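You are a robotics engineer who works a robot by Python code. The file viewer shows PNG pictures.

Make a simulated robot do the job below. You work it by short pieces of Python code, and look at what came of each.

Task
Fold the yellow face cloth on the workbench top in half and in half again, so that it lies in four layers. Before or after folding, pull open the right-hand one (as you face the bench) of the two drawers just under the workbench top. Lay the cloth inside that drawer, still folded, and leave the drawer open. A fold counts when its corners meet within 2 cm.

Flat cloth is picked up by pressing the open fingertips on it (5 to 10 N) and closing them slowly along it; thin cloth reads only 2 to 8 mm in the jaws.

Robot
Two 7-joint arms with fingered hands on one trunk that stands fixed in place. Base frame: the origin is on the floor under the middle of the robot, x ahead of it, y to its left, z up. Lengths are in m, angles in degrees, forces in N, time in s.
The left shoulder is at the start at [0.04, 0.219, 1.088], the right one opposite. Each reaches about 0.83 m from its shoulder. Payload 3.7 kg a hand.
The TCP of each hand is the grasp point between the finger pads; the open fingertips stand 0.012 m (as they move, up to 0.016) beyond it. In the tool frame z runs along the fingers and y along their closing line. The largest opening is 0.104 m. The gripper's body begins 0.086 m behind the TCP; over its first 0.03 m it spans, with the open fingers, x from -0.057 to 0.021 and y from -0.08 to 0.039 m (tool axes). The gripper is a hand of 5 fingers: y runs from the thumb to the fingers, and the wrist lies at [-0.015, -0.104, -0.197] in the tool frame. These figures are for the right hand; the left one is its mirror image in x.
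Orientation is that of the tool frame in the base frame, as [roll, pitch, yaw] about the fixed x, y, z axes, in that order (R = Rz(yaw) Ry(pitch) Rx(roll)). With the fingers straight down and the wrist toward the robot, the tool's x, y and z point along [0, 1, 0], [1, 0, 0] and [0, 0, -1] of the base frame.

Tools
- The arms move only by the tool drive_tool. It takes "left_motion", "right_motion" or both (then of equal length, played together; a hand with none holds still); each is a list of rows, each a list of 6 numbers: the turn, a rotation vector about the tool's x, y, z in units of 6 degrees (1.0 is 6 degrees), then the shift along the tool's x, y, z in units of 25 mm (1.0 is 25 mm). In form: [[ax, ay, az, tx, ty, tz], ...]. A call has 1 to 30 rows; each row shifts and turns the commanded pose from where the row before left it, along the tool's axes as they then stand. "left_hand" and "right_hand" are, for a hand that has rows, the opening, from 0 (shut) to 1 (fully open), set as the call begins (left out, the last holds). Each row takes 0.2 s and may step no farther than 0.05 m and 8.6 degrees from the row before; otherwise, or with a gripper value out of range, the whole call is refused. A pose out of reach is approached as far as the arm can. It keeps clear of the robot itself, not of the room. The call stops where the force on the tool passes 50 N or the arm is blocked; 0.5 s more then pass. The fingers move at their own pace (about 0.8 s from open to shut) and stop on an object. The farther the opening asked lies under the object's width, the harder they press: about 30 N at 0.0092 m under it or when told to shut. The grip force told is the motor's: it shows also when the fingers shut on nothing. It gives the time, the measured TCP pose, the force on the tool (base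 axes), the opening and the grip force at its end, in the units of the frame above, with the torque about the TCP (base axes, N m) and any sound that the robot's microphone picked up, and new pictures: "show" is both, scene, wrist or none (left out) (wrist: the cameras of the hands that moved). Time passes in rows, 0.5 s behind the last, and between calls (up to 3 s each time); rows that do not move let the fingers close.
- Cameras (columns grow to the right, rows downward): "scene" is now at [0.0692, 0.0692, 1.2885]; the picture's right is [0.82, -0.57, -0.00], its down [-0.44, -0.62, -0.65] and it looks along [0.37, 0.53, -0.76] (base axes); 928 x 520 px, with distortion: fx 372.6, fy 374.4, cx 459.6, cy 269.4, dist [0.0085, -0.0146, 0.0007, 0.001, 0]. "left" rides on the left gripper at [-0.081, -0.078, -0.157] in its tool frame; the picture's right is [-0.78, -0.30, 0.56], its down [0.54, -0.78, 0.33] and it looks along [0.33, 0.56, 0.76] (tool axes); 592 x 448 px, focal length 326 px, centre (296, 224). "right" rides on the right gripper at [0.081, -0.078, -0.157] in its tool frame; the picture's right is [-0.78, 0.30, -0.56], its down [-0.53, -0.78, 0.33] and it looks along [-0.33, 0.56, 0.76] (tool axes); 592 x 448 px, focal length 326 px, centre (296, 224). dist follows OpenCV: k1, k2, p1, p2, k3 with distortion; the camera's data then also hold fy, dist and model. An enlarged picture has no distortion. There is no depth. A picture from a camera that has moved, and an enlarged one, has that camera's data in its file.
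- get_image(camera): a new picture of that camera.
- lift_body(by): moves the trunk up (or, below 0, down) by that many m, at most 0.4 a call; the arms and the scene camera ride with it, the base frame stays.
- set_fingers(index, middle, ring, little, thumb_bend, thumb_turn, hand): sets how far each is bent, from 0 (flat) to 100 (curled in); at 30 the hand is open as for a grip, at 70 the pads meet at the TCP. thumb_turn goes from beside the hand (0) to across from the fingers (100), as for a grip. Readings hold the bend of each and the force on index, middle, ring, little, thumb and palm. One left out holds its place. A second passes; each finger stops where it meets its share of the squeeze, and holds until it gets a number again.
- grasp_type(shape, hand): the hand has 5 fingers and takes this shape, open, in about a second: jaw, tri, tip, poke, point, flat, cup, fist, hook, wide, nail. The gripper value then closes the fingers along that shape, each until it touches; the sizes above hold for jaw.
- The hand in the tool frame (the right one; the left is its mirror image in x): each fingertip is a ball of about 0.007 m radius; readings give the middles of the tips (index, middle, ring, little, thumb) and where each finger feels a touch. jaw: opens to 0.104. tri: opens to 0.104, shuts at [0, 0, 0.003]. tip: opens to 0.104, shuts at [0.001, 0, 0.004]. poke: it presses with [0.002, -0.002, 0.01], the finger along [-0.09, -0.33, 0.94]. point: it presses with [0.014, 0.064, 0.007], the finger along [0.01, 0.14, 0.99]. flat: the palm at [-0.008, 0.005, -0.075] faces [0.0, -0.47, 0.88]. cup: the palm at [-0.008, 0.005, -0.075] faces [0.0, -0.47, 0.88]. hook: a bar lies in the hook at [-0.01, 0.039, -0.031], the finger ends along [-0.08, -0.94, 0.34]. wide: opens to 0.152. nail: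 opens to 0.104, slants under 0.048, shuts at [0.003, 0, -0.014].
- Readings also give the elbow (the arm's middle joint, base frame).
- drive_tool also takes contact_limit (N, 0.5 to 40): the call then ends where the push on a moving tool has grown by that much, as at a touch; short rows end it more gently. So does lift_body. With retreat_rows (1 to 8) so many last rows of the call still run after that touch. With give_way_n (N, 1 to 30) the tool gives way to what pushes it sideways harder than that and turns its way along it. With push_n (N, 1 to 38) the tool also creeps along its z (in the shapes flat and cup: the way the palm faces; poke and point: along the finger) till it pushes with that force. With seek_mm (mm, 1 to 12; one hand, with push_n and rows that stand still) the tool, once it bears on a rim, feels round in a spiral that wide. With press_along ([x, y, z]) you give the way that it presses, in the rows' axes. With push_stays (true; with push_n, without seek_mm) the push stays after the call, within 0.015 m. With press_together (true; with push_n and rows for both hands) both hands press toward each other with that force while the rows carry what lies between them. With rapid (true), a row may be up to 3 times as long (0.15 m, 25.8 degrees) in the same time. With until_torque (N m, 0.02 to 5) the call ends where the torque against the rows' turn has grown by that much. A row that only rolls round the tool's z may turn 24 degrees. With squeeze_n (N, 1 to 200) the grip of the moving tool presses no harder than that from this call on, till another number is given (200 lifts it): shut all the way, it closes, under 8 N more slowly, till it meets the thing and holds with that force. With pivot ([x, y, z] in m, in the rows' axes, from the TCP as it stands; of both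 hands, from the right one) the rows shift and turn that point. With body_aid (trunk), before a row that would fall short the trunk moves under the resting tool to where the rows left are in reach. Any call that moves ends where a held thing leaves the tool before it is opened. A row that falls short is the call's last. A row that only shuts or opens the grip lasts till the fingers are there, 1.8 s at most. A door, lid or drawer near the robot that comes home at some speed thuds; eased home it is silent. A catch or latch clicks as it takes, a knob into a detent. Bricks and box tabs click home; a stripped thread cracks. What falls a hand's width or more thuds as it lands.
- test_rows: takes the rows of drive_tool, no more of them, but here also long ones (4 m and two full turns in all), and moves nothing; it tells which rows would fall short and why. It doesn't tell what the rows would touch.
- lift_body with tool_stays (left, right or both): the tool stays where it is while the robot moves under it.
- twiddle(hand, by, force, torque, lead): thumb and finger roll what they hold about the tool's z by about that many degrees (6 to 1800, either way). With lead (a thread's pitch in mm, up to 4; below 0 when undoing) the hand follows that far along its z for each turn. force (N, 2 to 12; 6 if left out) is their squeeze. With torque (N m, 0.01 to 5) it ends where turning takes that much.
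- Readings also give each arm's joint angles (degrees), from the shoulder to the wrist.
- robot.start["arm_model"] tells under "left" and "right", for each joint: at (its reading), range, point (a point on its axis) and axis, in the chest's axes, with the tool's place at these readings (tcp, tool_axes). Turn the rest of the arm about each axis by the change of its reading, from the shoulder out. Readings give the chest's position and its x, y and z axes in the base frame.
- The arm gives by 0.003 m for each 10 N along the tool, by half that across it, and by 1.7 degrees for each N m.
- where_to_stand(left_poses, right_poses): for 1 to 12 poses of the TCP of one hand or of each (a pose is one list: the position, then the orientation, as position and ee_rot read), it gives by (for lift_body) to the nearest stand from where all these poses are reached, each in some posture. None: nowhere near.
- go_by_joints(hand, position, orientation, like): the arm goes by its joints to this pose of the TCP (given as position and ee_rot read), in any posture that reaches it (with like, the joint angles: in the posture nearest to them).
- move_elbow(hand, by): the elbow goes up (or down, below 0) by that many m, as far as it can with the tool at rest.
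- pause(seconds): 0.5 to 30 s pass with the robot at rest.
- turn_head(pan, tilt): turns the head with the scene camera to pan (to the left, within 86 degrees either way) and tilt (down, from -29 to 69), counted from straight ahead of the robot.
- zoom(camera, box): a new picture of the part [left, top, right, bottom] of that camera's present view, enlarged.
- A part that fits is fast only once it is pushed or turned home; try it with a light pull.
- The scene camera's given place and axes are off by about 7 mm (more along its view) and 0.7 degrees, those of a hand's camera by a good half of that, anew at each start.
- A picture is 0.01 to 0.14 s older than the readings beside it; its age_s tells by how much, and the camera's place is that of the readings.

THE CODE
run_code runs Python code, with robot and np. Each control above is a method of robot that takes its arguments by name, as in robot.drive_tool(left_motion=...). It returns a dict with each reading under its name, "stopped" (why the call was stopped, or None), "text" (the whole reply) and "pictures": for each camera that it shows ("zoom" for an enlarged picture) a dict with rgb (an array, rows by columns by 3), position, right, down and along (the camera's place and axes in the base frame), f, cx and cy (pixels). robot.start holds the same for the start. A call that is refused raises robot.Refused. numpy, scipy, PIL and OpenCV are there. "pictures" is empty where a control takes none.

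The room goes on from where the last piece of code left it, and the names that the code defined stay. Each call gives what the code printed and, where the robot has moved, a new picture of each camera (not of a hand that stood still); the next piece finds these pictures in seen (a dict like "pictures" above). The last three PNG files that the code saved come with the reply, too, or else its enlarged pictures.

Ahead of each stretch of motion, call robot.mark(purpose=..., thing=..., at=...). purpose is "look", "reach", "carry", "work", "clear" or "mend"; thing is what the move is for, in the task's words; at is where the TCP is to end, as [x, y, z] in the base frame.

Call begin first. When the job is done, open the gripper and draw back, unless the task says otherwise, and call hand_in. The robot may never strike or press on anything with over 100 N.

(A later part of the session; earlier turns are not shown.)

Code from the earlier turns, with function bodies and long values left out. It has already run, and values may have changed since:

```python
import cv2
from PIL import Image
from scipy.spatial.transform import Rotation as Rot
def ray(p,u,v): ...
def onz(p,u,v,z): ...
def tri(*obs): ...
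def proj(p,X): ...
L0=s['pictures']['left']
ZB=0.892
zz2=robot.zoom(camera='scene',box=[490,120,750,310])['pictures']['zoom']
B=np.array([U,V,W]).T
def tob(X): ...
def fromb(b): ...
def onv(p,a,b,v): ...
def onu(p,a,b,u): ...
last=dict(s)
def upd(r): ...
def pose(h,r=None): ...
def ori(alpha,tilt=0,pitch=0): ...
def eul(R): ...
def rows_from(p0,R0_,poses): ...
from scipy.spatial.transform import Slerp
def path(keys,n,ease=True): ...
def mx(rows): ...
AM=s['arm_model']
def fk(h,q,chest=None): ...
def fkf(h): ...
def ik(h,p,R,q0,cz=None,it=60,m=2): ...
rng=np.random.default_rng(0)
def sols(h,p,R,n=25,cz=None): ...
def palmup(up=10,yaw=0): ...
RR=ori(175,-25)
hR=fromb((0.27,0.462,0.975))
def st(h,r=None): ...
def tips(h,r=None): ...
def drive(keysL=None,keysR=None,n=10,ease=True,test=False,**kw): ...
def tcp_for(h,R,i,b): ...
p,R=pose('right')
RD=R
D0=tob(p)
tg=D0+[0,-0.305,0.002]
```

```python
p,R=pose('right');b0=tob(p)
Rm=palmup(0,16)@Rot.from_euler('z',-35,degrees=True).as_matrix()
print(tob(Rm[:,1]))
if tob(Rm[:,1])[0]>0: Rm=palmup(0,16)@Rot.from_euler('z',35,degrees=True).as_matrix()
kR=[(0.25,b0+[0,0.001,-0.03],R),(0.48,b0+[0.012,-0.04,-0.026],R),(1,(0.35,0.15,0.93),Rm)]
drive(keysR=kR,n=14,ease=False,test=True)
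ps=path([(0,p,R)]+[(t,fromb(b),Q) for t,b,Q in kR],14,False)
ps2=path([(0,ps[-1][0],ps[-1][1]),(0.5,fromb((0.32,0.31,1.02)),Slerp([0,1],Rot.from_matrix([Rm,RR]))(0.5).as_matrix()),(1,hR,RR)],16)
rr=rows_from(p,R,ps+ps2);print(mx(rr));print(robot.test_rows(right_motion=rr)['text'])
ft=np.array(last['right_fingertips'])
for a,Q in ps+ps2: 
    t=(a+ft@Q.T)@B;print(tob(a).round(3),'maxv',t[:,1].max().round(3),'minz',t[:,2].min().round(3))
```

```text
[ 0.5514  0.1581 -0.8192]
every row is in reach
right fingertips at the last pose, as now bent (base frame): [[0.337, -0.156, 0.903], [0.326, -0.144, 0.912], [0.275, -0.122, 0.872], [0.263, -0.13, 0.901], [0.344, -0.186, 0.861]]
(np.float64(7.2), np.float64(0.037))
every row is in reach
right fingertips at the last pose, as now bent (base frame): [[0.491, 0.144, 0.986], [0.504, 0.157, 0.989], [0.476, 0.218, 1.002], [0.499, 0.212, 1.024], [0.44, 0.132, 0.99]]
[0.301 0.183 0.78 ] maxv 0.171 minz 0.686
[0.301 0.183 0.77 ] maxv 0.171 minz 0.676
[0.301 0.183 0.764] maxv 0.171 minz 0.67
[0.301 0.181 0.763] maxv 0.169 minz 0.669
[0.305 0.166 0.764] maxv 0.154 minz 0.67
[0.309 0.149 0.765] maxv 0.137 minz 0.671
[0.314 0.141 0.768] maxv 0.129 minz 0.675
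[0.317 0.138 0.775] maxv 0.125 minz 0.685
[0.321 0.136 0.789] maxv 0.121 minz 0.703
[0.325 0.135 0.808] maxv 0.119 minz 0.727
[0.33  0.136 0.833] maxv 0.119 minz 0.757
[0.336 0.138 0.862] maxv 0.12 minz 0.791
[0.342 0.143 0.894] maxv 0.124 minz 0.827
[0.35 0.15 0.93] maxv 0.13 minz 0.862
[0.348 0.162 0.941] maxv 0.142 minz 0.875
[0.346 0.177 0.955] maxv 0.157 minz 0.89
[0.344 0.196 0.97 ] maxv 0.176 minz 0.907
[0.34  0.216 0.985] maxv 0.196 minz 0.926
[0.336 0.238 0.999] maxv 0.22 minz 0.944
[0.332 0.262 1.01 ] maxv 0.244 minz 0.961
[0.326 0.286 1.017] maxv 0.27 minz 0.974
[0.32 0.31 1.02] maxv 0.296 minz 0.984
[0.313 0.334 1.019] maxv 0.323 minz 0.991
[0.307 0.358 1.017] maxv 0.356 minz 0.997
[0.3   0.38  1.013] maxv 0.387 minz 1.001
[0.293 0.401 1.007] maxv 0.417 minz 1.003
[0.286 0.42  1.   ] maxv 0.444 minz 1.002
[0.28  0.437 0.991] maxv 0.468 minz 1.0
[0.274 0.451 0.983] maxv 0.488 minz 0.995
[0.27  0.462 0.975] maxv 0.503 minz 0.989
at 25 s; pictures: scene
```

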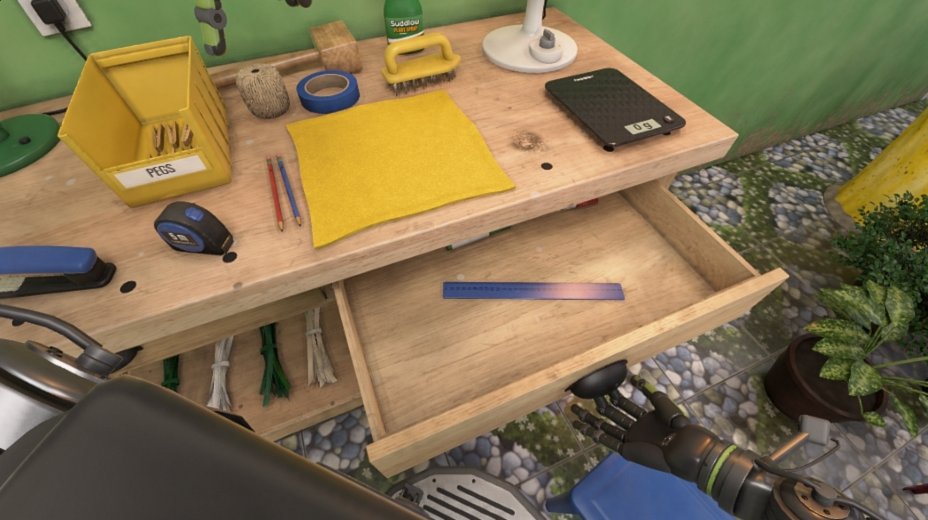

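```python
robot.mark(purpose="clear",thing="right-hand drawer",at=list(fromb((0.35,0.15,0.93))))
r=drive(keysR=kR,n=14,ease=False)
assert r['stopped'] is None
RL=ori(3,25);RR=ori(177,-25)
bL=(0.268,0.703,0.95);bR=(0.266,0.462,0.95)
robot.mark(purpose="reach",thing="yellow face cloth",at=list(fromb(bR)))
upd(robot.grasp_type(shape='jaw',hand='right'))
pl,Ql=pose('left')
kL2=[(0.55,(0.19,0.63,1.06),Slerp([0,1],Rot.from_matrix([Ql,RL]))(0.6).as_matrix()),(1,bL,RL)]
kR2=[(0.55,(0.31,0.34,1.01),Slerp([0,1],Rot.from_matrix([Rm,RR]))(0.6).as_matrix()),(1,bR,RR)]
drive(keysL=kL2,keysR=kR2,n=18,test=True)
```

```text
right t 29.3 stop None P [0.351  0.1489 0.9285] z [-0.27  0.96 -0.  ] y [-0.55 -0.16 -0.82] F [0.  0.4 0. ] gap 0.0372 gf 0.0 ff [0.0, 0.0, 0.0, 0.0, 0.0, 0.0] q [  97.   85. -111.  130.  -42.   40.  -29.] chest 1.0841
["right joints allow a turn about the tool's z of: [220.0, -30.0]"]
every row is in reach
left fingertips at the last pose, as now bent (base frame): [[0.727, 0.266, 0.943], [0.738, 0.277, 0.95], [0.748, 0.287, 0.96], [0.75, 0.293, 0.984], [0.643, 0.348, 0.947]]
right fingertips at the last pose, as now bent (base frame): [[0.473, 0.179, 0.944], [0.484, 0.189, 0.951], [0.492, 0.2, 0.961], [0.499, 0.203, 0.986], [0.551, 0.093, 0.946]]
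at 30 s; pictures: scene, right
```

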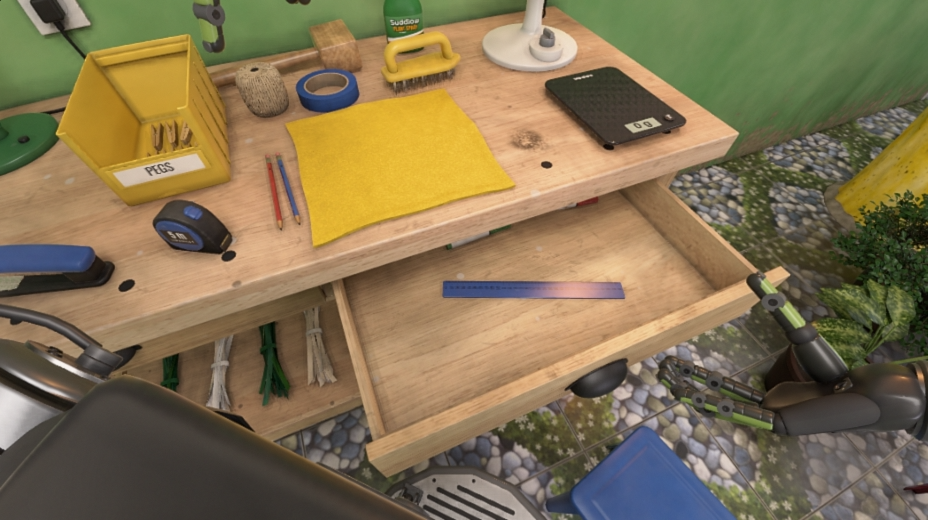

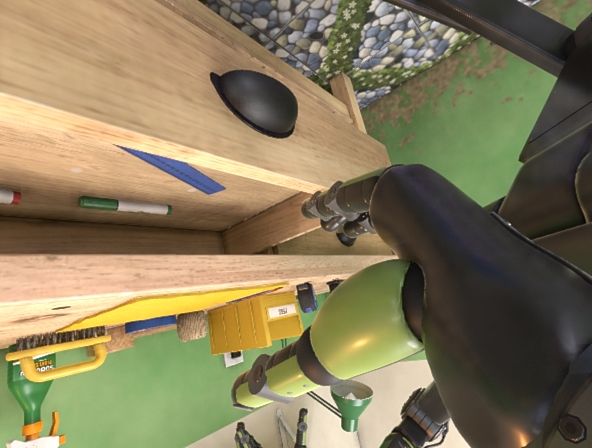

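```python
S2=seen['scene'];R2=seen['right']
print('ruler',[tob(tri((S2,*a),(R2,*b))[0]) for a,b in (((443,281),(225,189)),((443,297),(211,194)),((623,282),(117,146)))])
print('cloth',[tob(tri((S2,*a),(R2,*b))[0]) for a,b in (((514,186),(55,330)),((314,245),(283,286)))])
robot.mark(purpose="reach",thing="yellow face cloth",at=list(fromb(bL)))
r=drive(keysL=kL2,keysR=kR2,n=18,left_hand=0.42,right_hand=0.42)
for h in ('left','right'): print(last[h+'_fingertips']);print(tips(h),tob(last[h+'_elbow']))
```

```text
ruler [array([0.1562, 0.4286, 0.7263]), array([0.1603, 0.4295, 0.7168]), array([0.3972, 0.2775, 0.7942])]
cloth [array([0.3422, 0.5037, 0.8784]), array([-0.0112,  0.4698,  0.883 ])]
left t 35.1 stop None P [0.268  0.702  0.9495] z [-0.03  0.42 -0.91] y [ 1.    0.05 -0.  ] F [0.4 0.8 0.2] gap 0.0438 gf 0.1 ff [0.0, 0.1, 0.0, 0.1, 0.0, 0.0] q [-64. 143.  49.  66. 112. -34. -28.] chest 1.0856
right t 35.1 stop None P [0.2664 0.4641 0.9484] z [ 0.03  0.42 -0.91] y [-1.    0.05 -0.  ] F [0.1 0.2 0.1] gap 0.0429 gf 0.0 ff [0.0, 0.0, 0.0, 0.0, 0.0, 0.1] q [ 108.    1. -114.   61.  -23.   55.   77.] chest 1.0856
["left joints allow a turn about the tool's z of: [10.0, -10.0]", "right joints allow a turn about the tool's z of: [130.0, -50.0]"]
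[[-0.0062, 0.029, 0.0039], [0.0107, 0.0294, 0.0038], [0.027, 0.0292, -0.0004], [0.0424, 0.0322, -0.0119], [0.0001, -0.0306, 0.0033]]
[[0.2971 0.6996 0.9433]
 [0.2967 0.7149 0.9504]
 [0.2959 0.7279 0.9611]
 [0.2984 0.7372 0.978 ]
 [0.2373 0.7018 0.9466]] [-0.0841  0.4783  1.1879]
[[0.0055, 0.0286, 0.0037], [-0.0114, 0.0293, 0.0037], [-0.0276, 0.0291, 0.0001], [-0.0421, 0.032, -0.0121], [0.0001, -0.0296, 0.0028]]
[[0.2377 0.4622 0.9426]
 [0.2378 0.4776 0.9497]
 [0.2387 0.4908 0.9598]
 [0.2362 0.499  0.9769]
 [0.2961 0.4636 0.9459]] [0.3929 0.0937 1.1773]
at 35 s; pictures: scene, right, left
```

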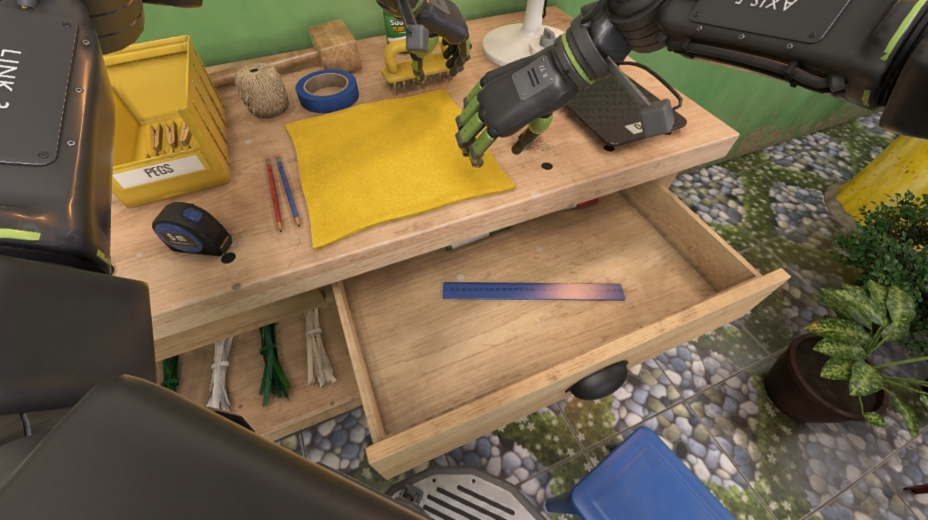

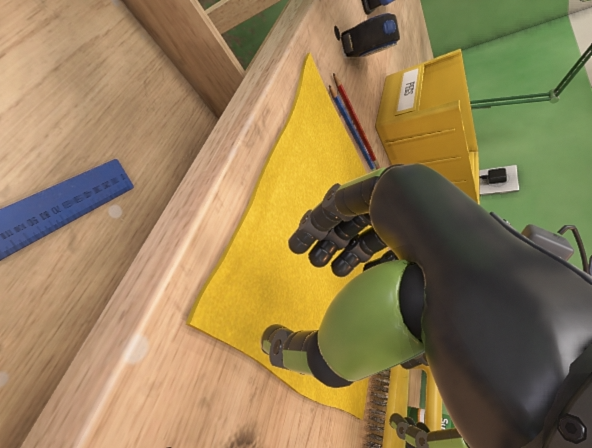

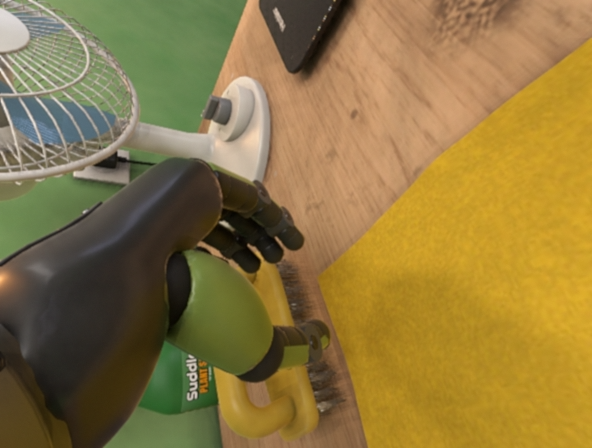

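```python
L3=seen['left'];R3=seen['right'];S3=seen['scene']
print('FR',[ (tob(X),e) for X,e in (tri((L3,319,276),(L0,327,122)),tri((L3,319,276),(zz2,634,111)))])
print('NR',[ (tob(X),e) for X,e in (tri((R3,189,322),(L0,550,118)),tri((R3,189,322),(zz2,757,465)))])
for zq in (0.891,0.895):
  print(zq,'Lcam',[tob(onz(L3,*q,zq))[:2] for q in ((319,276),(360,243),(400,203),(440,155),(338,335),(355,400))])
  print(zq,'Rcam',[tob(onz(R3,*q,zq))[:2] for q in ((189,322),(225,340),(260,363),(212,270),(235,228),(310,53))])
print('ruler',[(tob(tri((S3,*a),(R3,*b))[0]),tri((S3,*a),(R3,*b))[1]) for a,b in (((443,282),(134,185)),((443,298),(117,159)))])
print('bristle',[tob(onz(L3,*q,ZB)) for q in ((305,300),(342,398))])
gL=(0.266,0.722,0.903);gR=(0.266,0.472,0.903)
for t in (25,30,35):
    print(t);drive(keysL=[(1,gL,ori(3,t,-3))],n=6,test=True)
```

```text
FR [(array([0.302 , 0.7594, 0.8825]), [0.0004, 0.0004]), (array([0.287 , 0.7276, 0.9106]), [0.0011, 0.0011])]
NR [(array([0.297 , 0.4525, 0.8884]), [0.002, 0.002]), (array([0.2986, 0.4528, 0.8921]), [0.0009, 0.0009])]
0.891 Lcam [array([0.2974, 0.75  ]), array([0.2951, 0.6967]), array([0.2976, 0.6543]), array([0.3035, 0.618 ]), array([0.2489, 0.7516]), array([0.2056, 0.757 ])]
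0.891 Rcam [array([0.2985, 0.4526]), array([0.2974, 0.4866]), array([0.2995, 0.5302]), array([0.2632, 0.4518]), array([0.2271, 0.4548]), array([-0.0001,  0.449 ])]
0.895 Lcam [array([0.295 , 0.7455]), array([0.2928, 0.6935]), array([0.2952, 0.652 ]), array([0.3009, 0.6167]), array([0.2477, 0.747 ]), array([0.2054, 0.7523])]
0.895 Rcam [array([0.2994, 0.4494]), array([0.2983, 0.4826]), array([0.3004, 0.5252]), array([0.2649, 0.4487]), array([0.2297, 0.4516]), array([0.0079, 0.446 ])]
ruler [(array([0.1656, 0.4425, 0.7248]), [0.0034, 0.0034]), (array([0.1538, 0.4139, 0.722 ]), [0.0027, 0.0027])]
bristle [array([0.2884, 0.7763, 0.892 ]), array([0.2096, 0.7688, 0.892 ])]
25
every row is in reach
left fingertips at the last pose, as now bent (base frame): [[0.718, 0.301, 0.897], [0.729, 0.312, 0.905], [0.738, 0.321, 0.915], [0.744, 0.326, 0.932], [0.679, 0.345, 0.898]]
30
every row is in reach
left fingertips at the last pose, as now bent (base frame): [[0.719, 0.301, 0.897], [0.728, 0.312, 0.906], [0.737, 0.32, 0.917], [0.743, 0.324, 0.935], [0.679, 0.345, 0.898]]
35
every row is in reach
left fingertips at the last pose, as now bent (base frame): [[0.719, 0.301, 0.897], [0.728, 0.312, 0.907], [0.736, 0.319, 0.919], [0.741, 0.322, 0.938], [0.679, 0.345, 0.898]]
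at 35 s; pictures: scene
```

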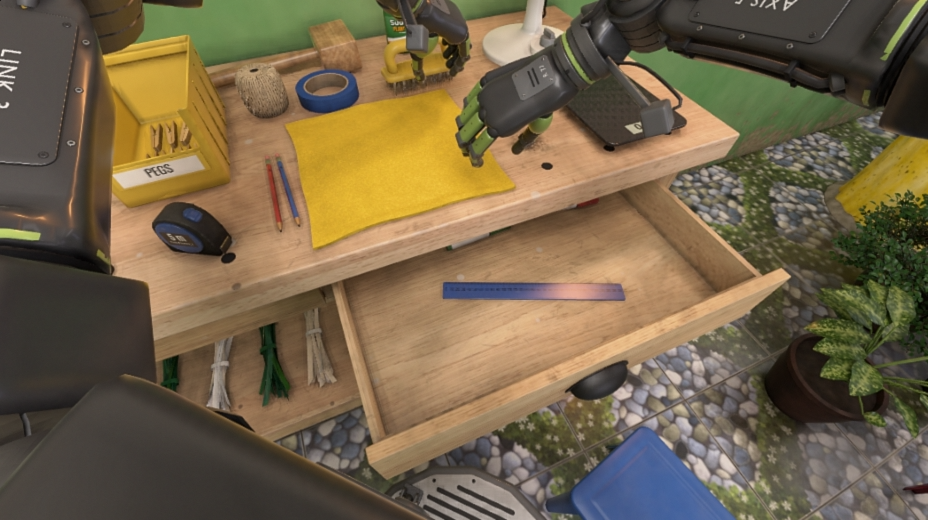

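```python
RL=ori(2,27,-3);RR=ori(178,-25,-3)
gL=(0.262,0.716,0.911);gR=(0.263,0.470,0.911)
robot.mark(purpose="reach",thing="yellow face cloth",at=list(fromb((0.262,0.718,0.904))))
r=drive(keysL=[(1,gL,RL)],keysR=[(1,gR,RR)],n=5)
Z6=[0.0]*6
def still(hs,n,**kw):
    r=upd(robot.drive_tool(**{h+'_motion':[Z6]*n for h in hs},**kw))
    for h in hs: st(h)
    ex=[l for l in r['text'].split('\n') if not l.startswith(('left_','right_','t:','trunk travel','chest','head','left joints','right joints'))]
    if ex: print(ex)
    return r
r=still(['left','right'],5,push_n=7)
for h in ('left','right'): print(tips(h))
```

```text
left t 37.2 stop None P [0.2609 0.7181 0.9097] z [ 0.04  0.46 -0.89] y [1.   0.01 0.05] F [ 0.3 -0.   0.2] gap 0.0438 gf 0.0 ff [0.0, 0.0, 0.1, 0.0, 0.0, 0.0] q [-66. 142.  43.  67. 118. -23. -35.] chest 1.0856
right t 37.2 stop None P [0.2629 0.4678 0.9117] z [-0.04  0.42 -0.91] y [-1.    0.01  0.05] F [ 0.5 -0.8  0. ] gap 0.0429 gf 0.1 ff [0.0, 0.0, 0.0, 0.0, 0.0, 0.0] q [ 102.    0. -112.   58.  -23.   56.   72.] chest 1.0856
["left joints allow a turn about the tool's z of: [0.0, 0.0]", "right joints allow a turn about the tool's z of: [240.0, -50.0]"]
left t 38.6 stop None P [0.263  0.7246 0.8962] z [ 0.04  0.46 -0.89] y [1.   0.01 0.05] F [-0.1 -0.1  1.3] gap 0.0438 gf 0.0 ff [0.0, 0.0, 0.0, 0.1, 0.0, 0.1] q [-67. 144.  40.  65. 125. -21. -40.] chest 1.0856
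right t 38.6 stop None P [0.2617 0.4748 0.8995] z [-0.04  0.42 -0.91] y [-1.    0.01  0.05] F [-0.   0.6 -0.1] gap 0.0429 gf 0.0 ff [0.0, 0.1, 0.0, 0.0, 0.0, 0.0] q [ 100.   -1. -113.   55.  -23.   56.   71.] chest 1.0856
[[0.2924 0.7213 0.8912]
 [0.2922 0.7363 0.8991]
 [0.2913 0.7488 0.9103]
 [0.2934 0.7572 0.9277]
 [0.2326 0.7259 0.8919]]
[[0.2328 0.4717 0.8952]
 [0.2326 0.4871 0.9023]
 [0.2335 0.5003 0.9123]
 [0.2314 0.5083 0.9296]
 [0.2912 0.4756 0.8956]]
at 39 s; pictures: scene, right, left
```

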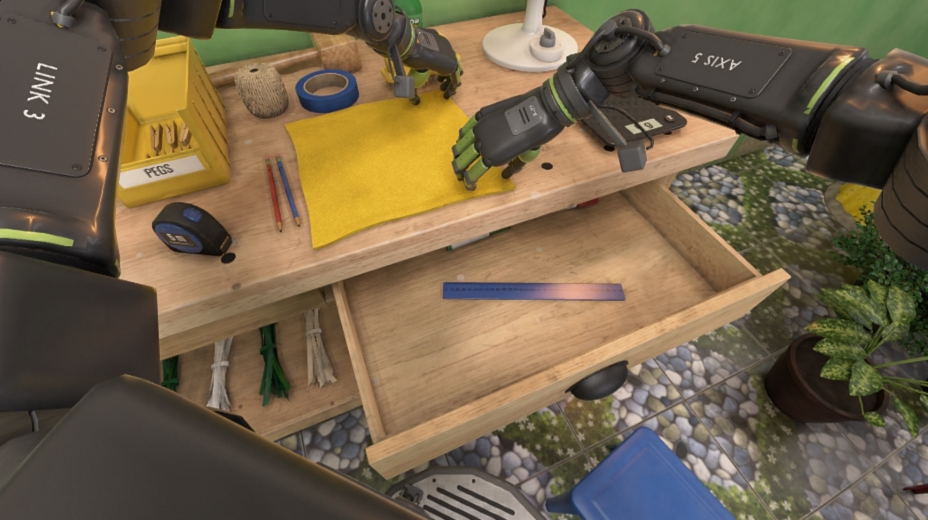

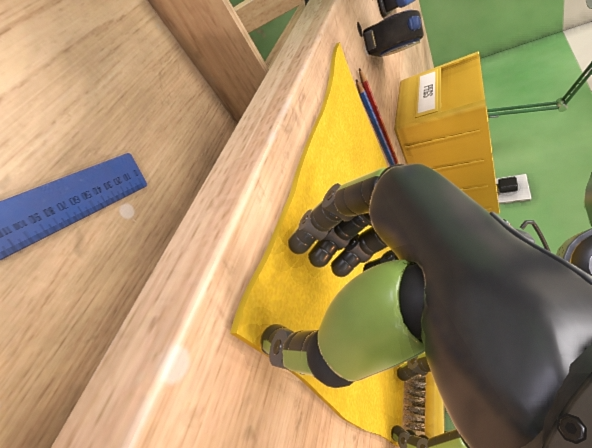

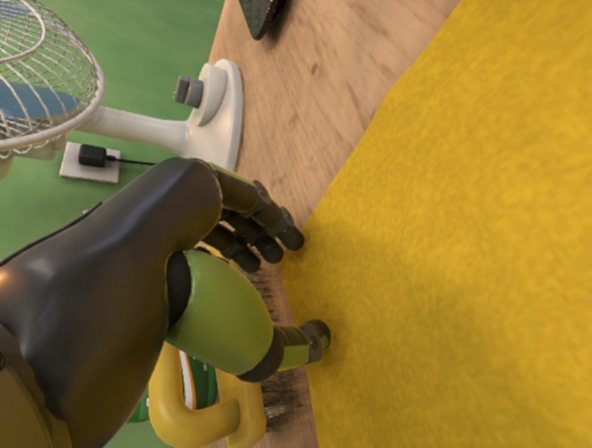

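```python
r=still(['left','right'],7,push_n=7)
for h in ('left','right'): print(tips(h))
```

```text
left t 39.1 stop None P [0.2631 0.7244 0.8964] z [ 0.04  0.46 -0.89] y [1.   0.01 0.05] F [-0.   0.3  0.1] gap 0.0438 gf 0.0 ff [0.0, 0.0, 0.1, 0.0, 0.0, 0.1] q [-67. 144.  40.  65. 125. -21. -40.] chest 1.0856
right t 39.1 stop None P [0.2613 0.4754 0.8977] z [-0.04  0.42 -0.91] y [-1.    0.01  0.05] F [-0.4  0.2  0.1] gap 0.0429 gf 0.0 ff [0.2, 0.1, 0.0, 0.1, 0.0, 0.0] q [ 100.   -1. -113.   55.  -23.   56.   71.] chest 1.0856
['left hand out of reach, approached as far as the arm can: row 1 (row 1: joint 1 at its end (1 is at the shoulder); short by 0.0 m and 0.0 degrees)']
[[0.2924 0.7211 0.8914]
 [0.2923 0.736  0.8993]
 [0.2914 0.7486 0.9105]
 [0.2935 0.757  0.9279]
 [0.2327 0.7257 0.8921]]
[[0.2324 0.4724 0.8933]
 [0.2322 0.4877 0.9005]
 [0.2331 0.5008 0.9106]
 [0.2311 0.5089 0.9279]
 [0.2907 0.4761 0.8938]]
at 39 s; pictures: scene
```

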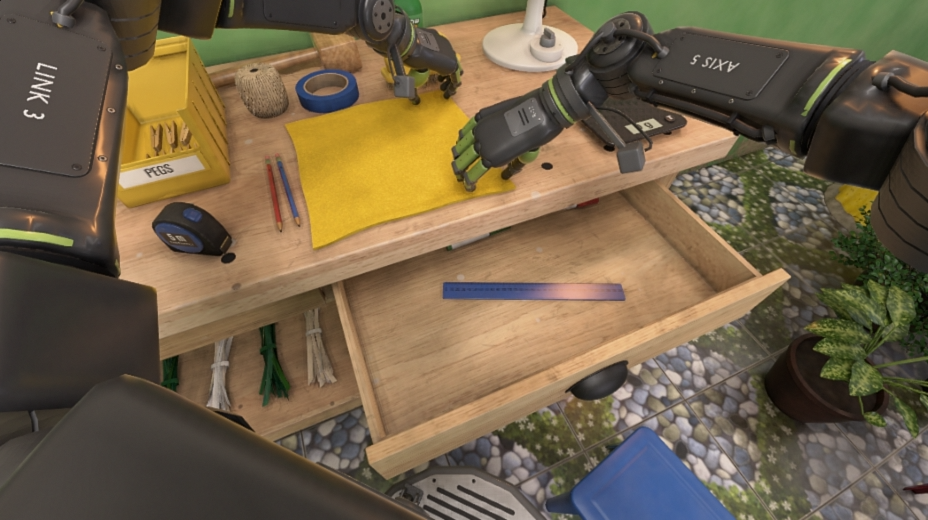

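```python
def best(h,p,R,q0,cz,n=12):
    rg=np.array(AM[h]['range']);out=[]
    for i in range(n):
        q,e,P=ik(h,p,R,np.array(q0)+rng.normal(0,12,7),cz,m=0)
        if e<1e-3 and abs(q[0]-q0[0])<70: out.append((min((q-rg[:,0]).min(),(rg[:,1]-q).min()),q,P))
    return max(out,key=lambda o:o[0]) if out else (-1,np.zeros(7),np.zeros((7,3)))
for cz in (1.086,1.05,1.02,0.99):
    for t in (27,33):
        m,q,P=best('left',fromb((0.263,0.728,0.885)),ori(2,t,-3),[-55,138,43,67,118,-23,-35],cz);print(cz,t,round(m,1),q.round(0),tob(P[3]).round(2))
    m,q,P=best('right',fromb((0.03,0.478,0.9)),RR,[100,-18,-98,66,-50,44,105],cz);print('   right end',round(m,1),q.round(0))
```

```text
1.086 27 -1 [0. 0. 0. 0. 0. 0. 0.] [0. 0. 0.]
1.086 33 0.0 [-65. 147.  31.  68. 118. -11. -31.] [-0.06  0.48  1.18]
   right end 5.1 [ 91. -18. -93.  66. -65.  46. 112.]
1.05 27 1.2 [-65. 145.  38.  63. 133. -23. -46.] [-0.07  0.48  1.15]
1.05 33 2.1 [-64. 144.  38.  69. 111. -19. -29.] [-0.08  0.48  1.15]
   right end 5.1 [ 95. -18. -90.  66. -63.  49. 113.]
1.02 27 2.8 [-63. 144.  42.  62. 129. -28. -44.] [-0.08  0.48  1.13]
1.02 33 4.1 [-62. 143.  41.  68. 112. -23. -31.] [-0.09  0.48  1.13]
   right end 4.9 [102. -18. -93.  65. -54.  48. 111.]
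0.99 27 3.6 [-62. 143.  45.  61. 126. -33. -43.] [-0.08  0.48  1.1 ]
0.99 33 5.2 [-61. 142.  46.  67. 110. -28. -32.] [-0.09  0.48  1.1 ]
   right end 4.7 [106. -18. -92.  63. -49.  50. 110.]
at 39 s; pictures: none, as the robot has not moved
```

```python
im=cv2.resize(R2['rgb'],None,fx=2,fy=2,interpolation=cv2.INTER_CUBIC)
im=np.clip(255*(im/255.)**0.6,0,255).astype(np.uint8)
def draw(im,p,a,b,col,sc=2):
    pts=[proj(p,np.array(a)+(np.array(b)-np.array(a))*t)*sc for t in np.linspace(0,1,10)]
    cv2.polylines(im,[np.array(pts).round().astype(np.int32)],False,col,1)
draw(im,R2,fromb((-0.013,0.183,0.71)),fromb((-0.013,0.183,0.835)),(255,0,0))
for x in (0.0,0.05,0.1): draw(im,R2,(x,0,0.6),(x,0,0.95),(0,255,255))
for zq in (0.7,0.8,0.9): draw(im,R2,(0,0,zq),(0.1,0,zq),(255,255,0))
Image.fromarray(im).save('t.png');print(R2['position'])
for cz in (1.086,1.06):
  for al in (2,12):
    for t in (27,33,40):
        m,q,P=best('left',fromb((0.263,0.728,0.887)),ori(al,t,-3),[-60,142,38,67,118,-20,-35],cz,10);print(cz,al,t,round(m,1),q.round(0))
```

```text
[ 0.375  -0.3335  0.9464]
1.086 2 27 -1 [0. 0. 0. 0. 0. 0. 0.]
1.086 2 33 0.3 [-66. 146.  32.  68. 115. -12. -29.]
1.086 2 40 0.0 [-66. 145.  34.  74.  66. -13.  14.]
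1.086 12 27 -1 [0. 0. 0. 0. 0. 0. 0.]
1.086 12 33 -1 [0. 0. 0. 0. 0. 0. 0.]
1.086 12 40 -1 [0. 0. 0. 0. 0. 0. 0.]
1.06 2 27 0.0 [-66. 145.  39.  63. 132. -23. -45.]
1.06 2 33 1.8 [-64. 144.  37.  69. 112. -17. -29.]
1.06 2 40 0.4 [-61. 147.  30.  74.  77. -11.   6.]
1.06 12 27 0.7 [-65. 146.  39.  66. 106. -23. -12.]
1.06 12 33 0.3 [-66. 145.  42.  70.  83. -24.   5.]
1.06 12 40 0.2 [-64. 147.  37.  75.  62. -24.  24.]
at 39 s; pictures: t.png
```

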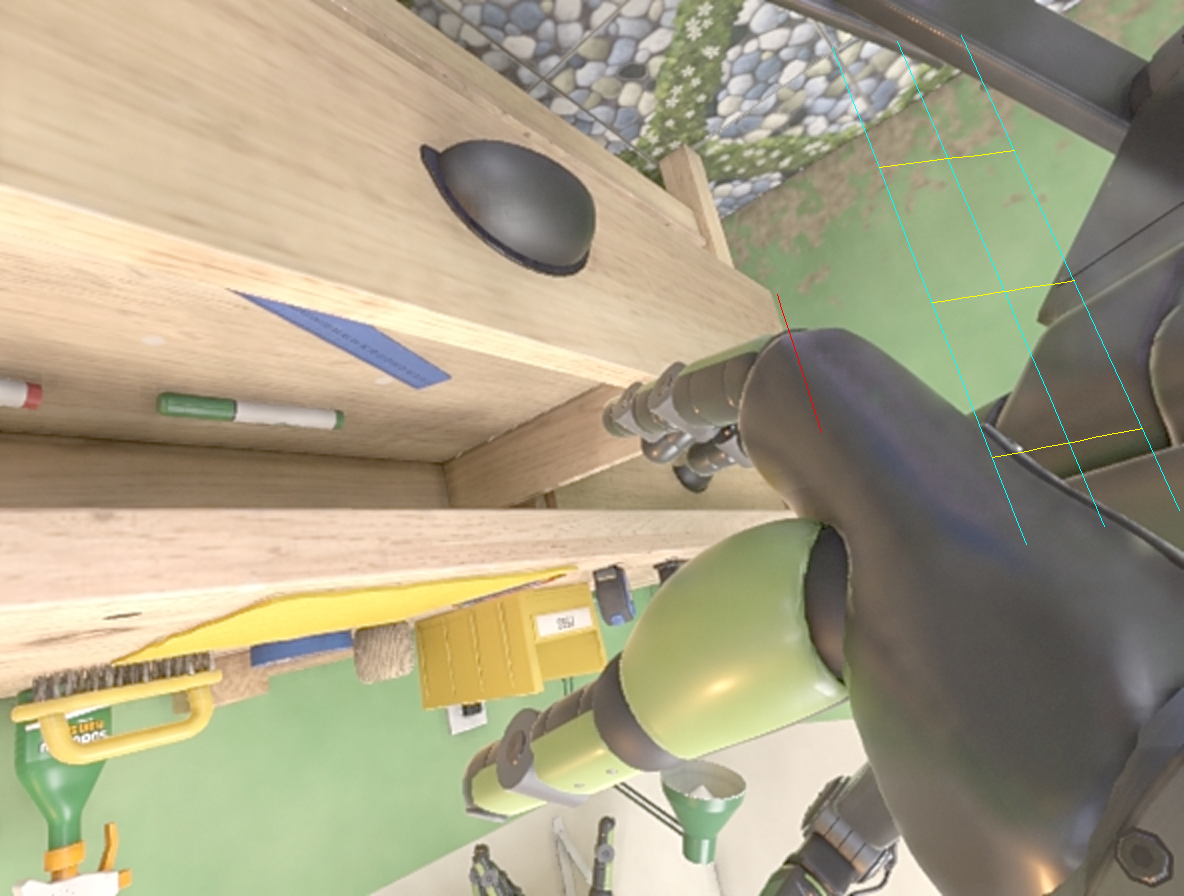

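```python
robot.mark(purpose="reach",thing="yellow face cloth",at=list(fromb((0.263,0.726,0.891))))
r=upd(robot.lift_body(by=-0.055,tool_stays='both'));st('left');st('right');print(r['stopped'])
r=still(['left','right'],7,push_n=7)
for h in ('left','right'): print(tips(h))
```

```text
left t 41.5 stop None P [0.263  0.7256 0.8968] z [ 0.03  0.46 -0.89] y [1.   0.01 0.05] F [-0.1  0.7 -0.5] gap 0.0438 gf 0.0 ff [0.0, 0.0, 0.0, 0.1, 0.0, 0.0] q [-60. 145.  38.  64. 131. -26. -43.] chest 1.0306
right t 41.5 stop None P [0.2616 0.4751 0.8984] z [-0.04  0.42 -0.91] y [-1.    0.01  0.05] F [-0.2 -0.5 -1.6] gap 0.0429 gf 0.1 ff [0.1, 0.0, 0.1, 0.0, 0.0, 0.0] q [ 105.   -1. -111.   54.  -22.   61.   74.] chest 1.0306
None
left t 43.4 stop None P [0.2638 0.727  0.8943] z [ 0.04  0.46 -0.89] y [1.   0.01 0.05] F [-0.3 -2.3  6.1] gap 0.0433 gf 0.1 ff [0.0, 0.1, 0.0, 0.1, 0.0, 0.0] q [-62. 145.  39.  63. 131. -26. -44.] chest 1.033
right t 43.4 stop None P [0.2602 0.4793 0.895 ] z [-0.04  0.43 -0.9 ] y [-1.    0.01  0.05] F [ 0.2 -0.2  8.7] gap 0.0436 gf 0.0 ff [0.1, 0.0, 0.0, 0.0, 0.1, 0.1] q [ 104.   -2. -110.   52.  -23.   61.   73.] chest 1.033
[[0.2915 0.7238 0.8891]
 [0.2929 0.7387 0.8973]
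 [0.292  0.7512 0.9085]
 [0.294  0.7596 0.926 ]
 [0.234  0.7288 0.8903]]
[[0.2313 0.4762 0.8907]
 [0.2312 0.4915 0.8979]
 [0.232  0.5046 0.908 ]
 [0.23   0.5126 0.9254]
 [0.2905 0.4806 0.8901]]
at 43 s; pictures: scene, right
```

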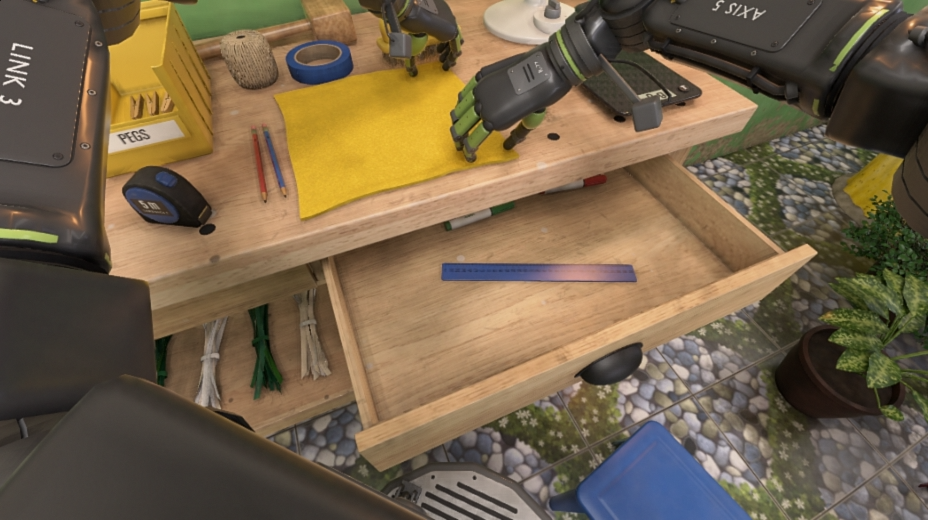

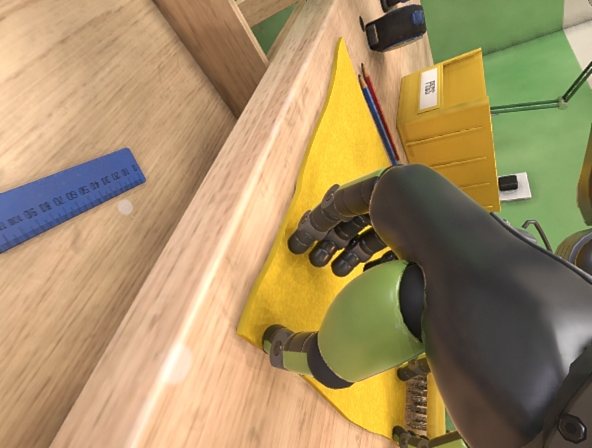

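```python
robot.mark(purpose="work",thing="yellow face cloth",at=list(last['left_position']))
r=still(['left','right'],3,push_n=7,left_hand=0.28,right_hand=0.28)
r=still(['left','right'],3,push_n=7,left_hand=0.15,right_hand=0.15)
for h in ('left','right'): print(tips(h))
def look(h,box=None):
    box=box or ([200,160,420,400] if h=='left' else [190,170,410,410])
    return robot.zoom(camera=h,box=box)['pictures']['zoom']
a=look('left');b=look('right')
```

```text
left t 44.5 stop None P [0.2638 0.7275 0.8939] z [ 0.04  0.46 -0.89] y [1.   0.01 0.05] F [ 0.7 -0.1  5.9] gap 0.0224 gf 6.7 ff [0.0, 0.0, 0.0, 0.0, 0.0, 0.0] q [-62. 145.  39.  63. 131. -26. -44.] chest 1.0326
right t 44.5 stop None P [0.2602 0.4793 0.8931] z [-0.04  0.43 -0.9 ] y [-1.    0.01  0.05] F [-1.3  0.8  6.2] gap 0.0225 gf 7.5 ff [0.0, 0.1, 0.0, 0.0, 0.1, 0.0] q [ 104.   -2. -110.   52.  -22.   61.   73.] chest 1.0326
left t 45.8 stop None P [0.2645 0.7282 0.8942] z [ 0.04  0.46 -0.89] y [1.   0.01 0.05] F [0.8 0.  7.9] gap 0.0126 gf 1.8 ff [0.0, 0.0, 0.0, 0.0, 0.0, 0.0] q [-62. 145.  39.  63. 131. -26. -44.] chest 1.0323
right t 45.8 stop None P [0.2593 0.4778 0.8934] z [-0.04  0.42 -0.9 ] y [-1.    0.01  0.05] F [-1.6 -1.7  7.9] gap 0.011 gf 1.6 ff [0.1, 0.0, 0.0, 0.0, 0.1, 0.0] q [ 104.   -2. -110.   52.  -22.   61.   73.] chest 1.0323
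[[0.2752 0.7243 0.8892]
 [0.2771 0.7393 0.8979]
 [0.2707 0.7516 0.9071]
 [0.2724 0.7615 0.9245]
 [0.2533 0.7284 0.8916]]
[[0.2471 0.4758 0.8883]
 [0.2475 0.4902 0.8952]
 [0.2517 0.503  0.9055]
 [0.2508 0.5112 0.9224]
 [0.2685 0.479  0.8911]]
at 46 s; pictures: scene, right, left, 065_zoom.png, 066_zoom.png
```

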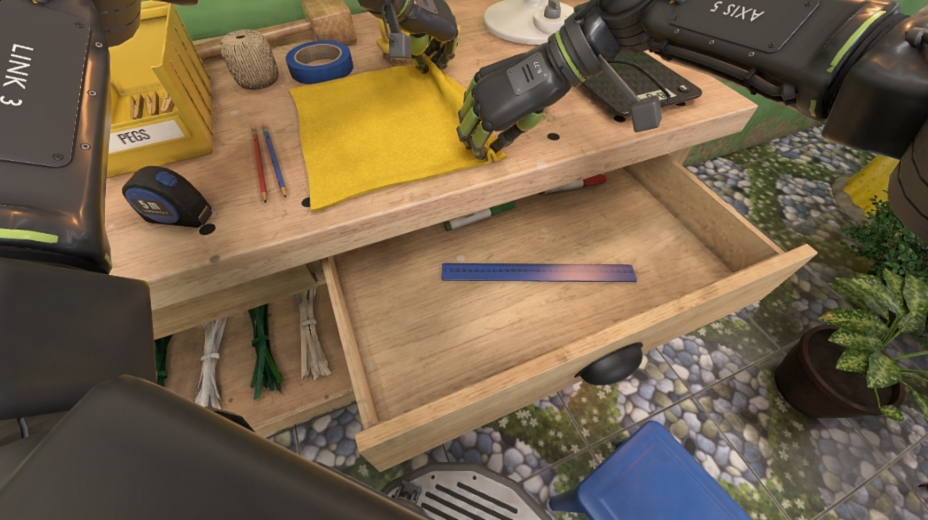

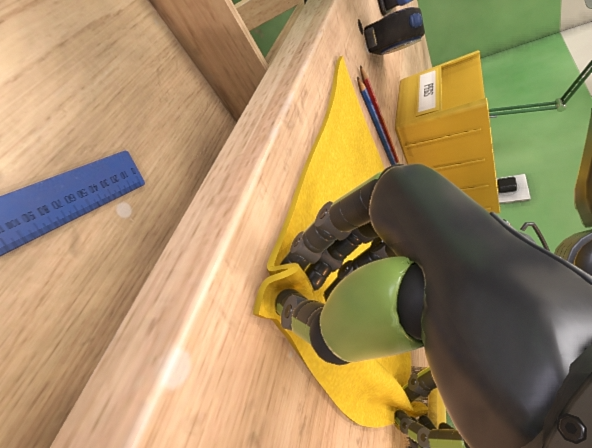

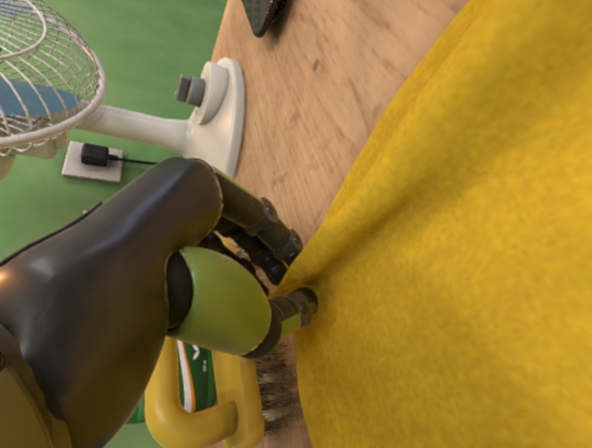

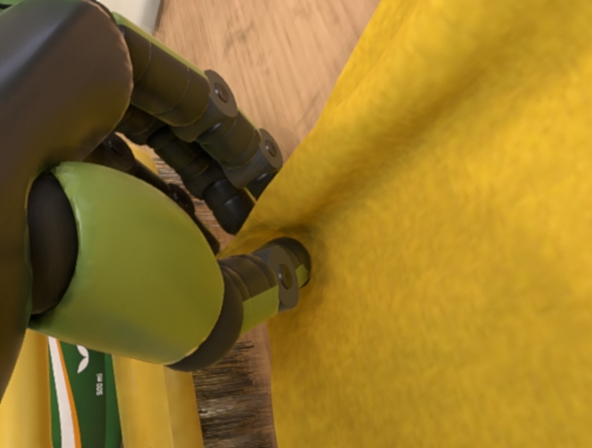

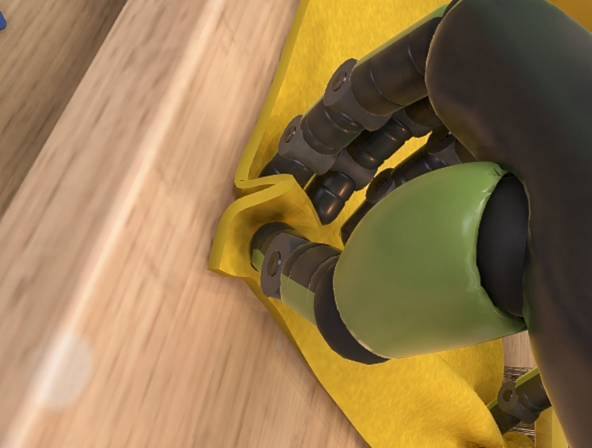

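```python
r=still(['left','right'],3,push_n=6,left_hand=0.0,right_hand=0.0)
pl,Ql=pose('left');pr,Qr=pose('right');GL=tob(pl);GR=tob(pr)
robot.mark(purpose="work",thing="yellow face cloth",at=list(fromb(GL+[-0.015,0,0.05])))
r=drive(keysL=[(1,GL+[-0.015,0,0.05],RL)],keysR=[(1,GR+[-0.012,0,0.05],RR)],n=6)
a=look('left');b=look('right')
```

```text
left t 47.0 stop None P [0.264  0.728  0.8957] z [ 0.04  0.46 -0.89] y [1.   0.01 0.05] F [1.4 0.3 8.1] gap 0.0026 gf 29.9 ff [0.0, 0.0, 0.1, 0.1, 0.1, 0.1] q [-62. 145.  39.  63. 131. -26. -44.] chest 1.0323
right t 47.0 stop None P [0.2597 0.4782 0.8913] z [-0.04  0.43 -0.9 ] y [-1.    0.01  0.05] F [-1.1 -0.4  4.3] gap 0.0065 gf 29.4 ff [0.0, 0.1, 0.1, 0.0, 0.0, 0.1] q [ 104.   -2. -110.   52.  -23.   61.   73.] chest 1.0323
left t 48.8 stop None P [0.2482 0.7273 0.9409] z [ 0.03  0.45 -0.89] y [1.   0.01 0.04] F [-0.6 -0.7 -0.6] gap 0.0004 gf 29.7 ff [0.0, 0.1, 0.0, 0.0, 0.0, 0.1] q [-57. 143.  40.  63. 131. -33. -45.] chest 1.0322
right t 48.8 stop None P [0.2504 0.4795 0.9406] z [-0.04  0.42 -0.9 ] y [-1.    0.01  0.05] F [-0.5 -0.4 -0.3] gap 0.0057 gf 29.8 ff [0.0, 0.0, 0.1, 0.0, 0.0, 0.1] q [ 104.   -2. -100.   51.  -33.   66.   82.] chest 1.0322
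["left joints allow a turn about the tool's z of: [20.0, -10.0]", "right joints allow a turn about the tool's z of: [90.0, -30.0]"]
at 49 s; pictures: scene, right, left, 070_zoom.png, 071_zoom.png
```

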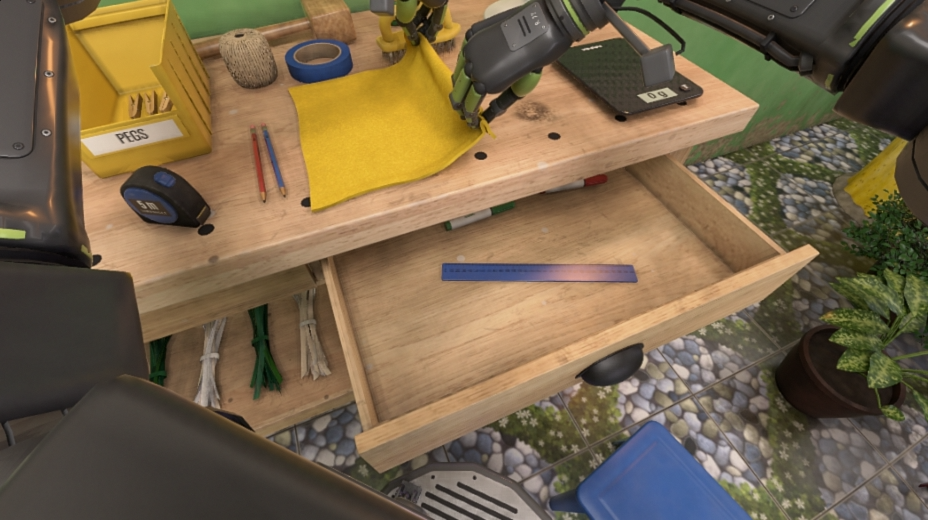

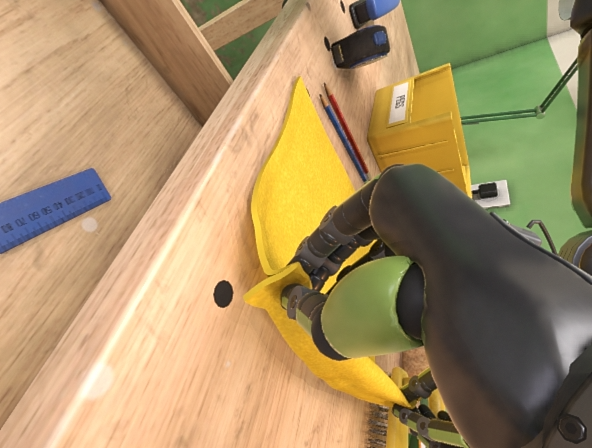

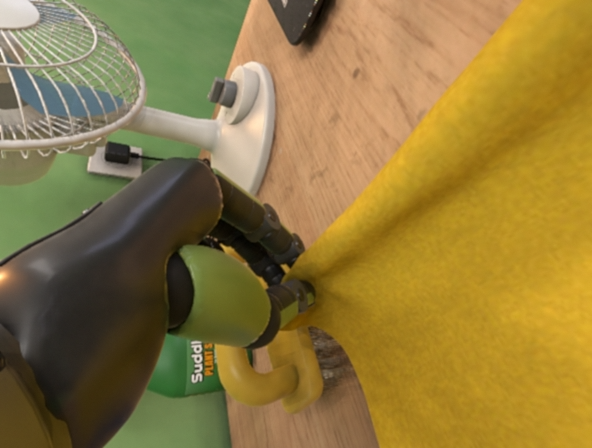

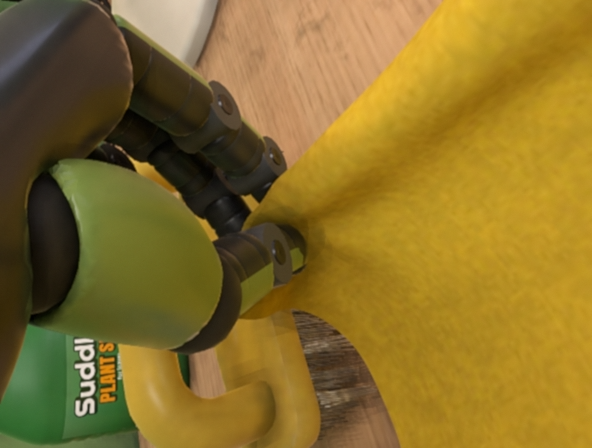

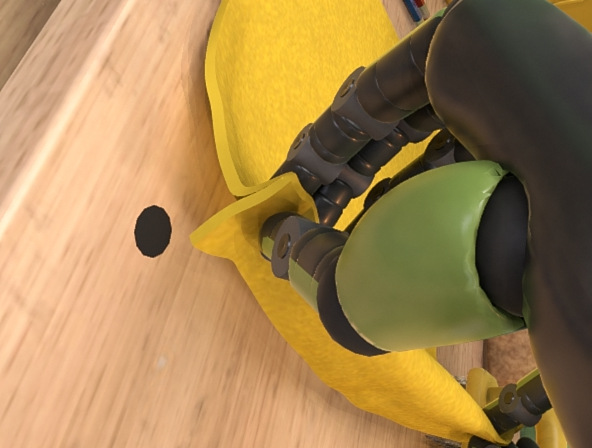

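```python
ZC=0.882
S4=seen['scene'];R4=seen['right']
print('now FL',tob(onz(S4,289,88,ZC)),'NL',tob(onz(S4,311,209,ZC)),tob(onz(R4,302,76,ZC)))
print('orig',[tob(onz(S2,*q,ZC))[:2] for q in ((286,124),(444,90),(514,186),(314,244))])
print('orig Z',[tob(onz(zz2,*q,ZC))[:2] for q in ((179,70),(634,111),(757,465),(128,386))])
print('orig L0',[tob(onz(L0,*q,ZC))[:2] for q in ((265,293),(327,122),(550,118),(482,391))])
print('edge',tob(onz(S4,300,247,0.879)),tob(onz(R4,100,268,0.879)),tob(onz(R3,100,345,0.879)))
kL=[(0.3,(0.205,0.727,0.988),RL),(0.55,(0.15,0.727,0.997),RL),(0.8,(0.10,0.727,0.965),RL),(1,(0.085,0.727,0.925),RL)]
kR=[(t,(b[0],0.477,b[2]),RR) for t,b,_ in kL]
drive(keysL=kL,keysR=kR,n=18,test=True)
```

```text
now FL [0.0196 0.7977 0.882 ] NL [0.0036 0.4826 0.882 ] [-0.0074  0.4679  0.882 ]
orig [array([-0.0079,  0.7808]), array([0.3032, 0.7767]), array([0.2996, 0.4677]), array([-0.0115,  0.4713])]
orig Z [array([-0.0046,  0.7732]), array([0.3101, 0.7754]), array([0.3065, 0.4631]), array([-0.008 ,  0.4616])]
orig L0 [array([-0.0036,  0.7554]), array([0.3019, 0.7595]), array([0.2997, 0.4516]), array([-0.0049,  0.4503])]
edge [-0.0201  0.4268  0.879 ] [0.278  0.4072 0.879 ] [0.3263 0.4165 0.879 ]
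every row is in reach
left fingertips at the last pose, as now bent (base frame): [[0.579, 0.446, 0.917], [0.587, 0.459, 0.927], [0.593, 0.471, 0.936], [0.599, 0.477, 0.954], [0.571, 0.459, 0.921]]
right fingertips at the last pose, as now bent (base frame): [[0.388, 0.284, 0.92], [0.398, 0.291, 0.926], [0.411, 0.298, 0.935], [0.416, 0.305, 0.953], [0.4, 0.275, 0.923]]
at 49 s; pictures: scene
```

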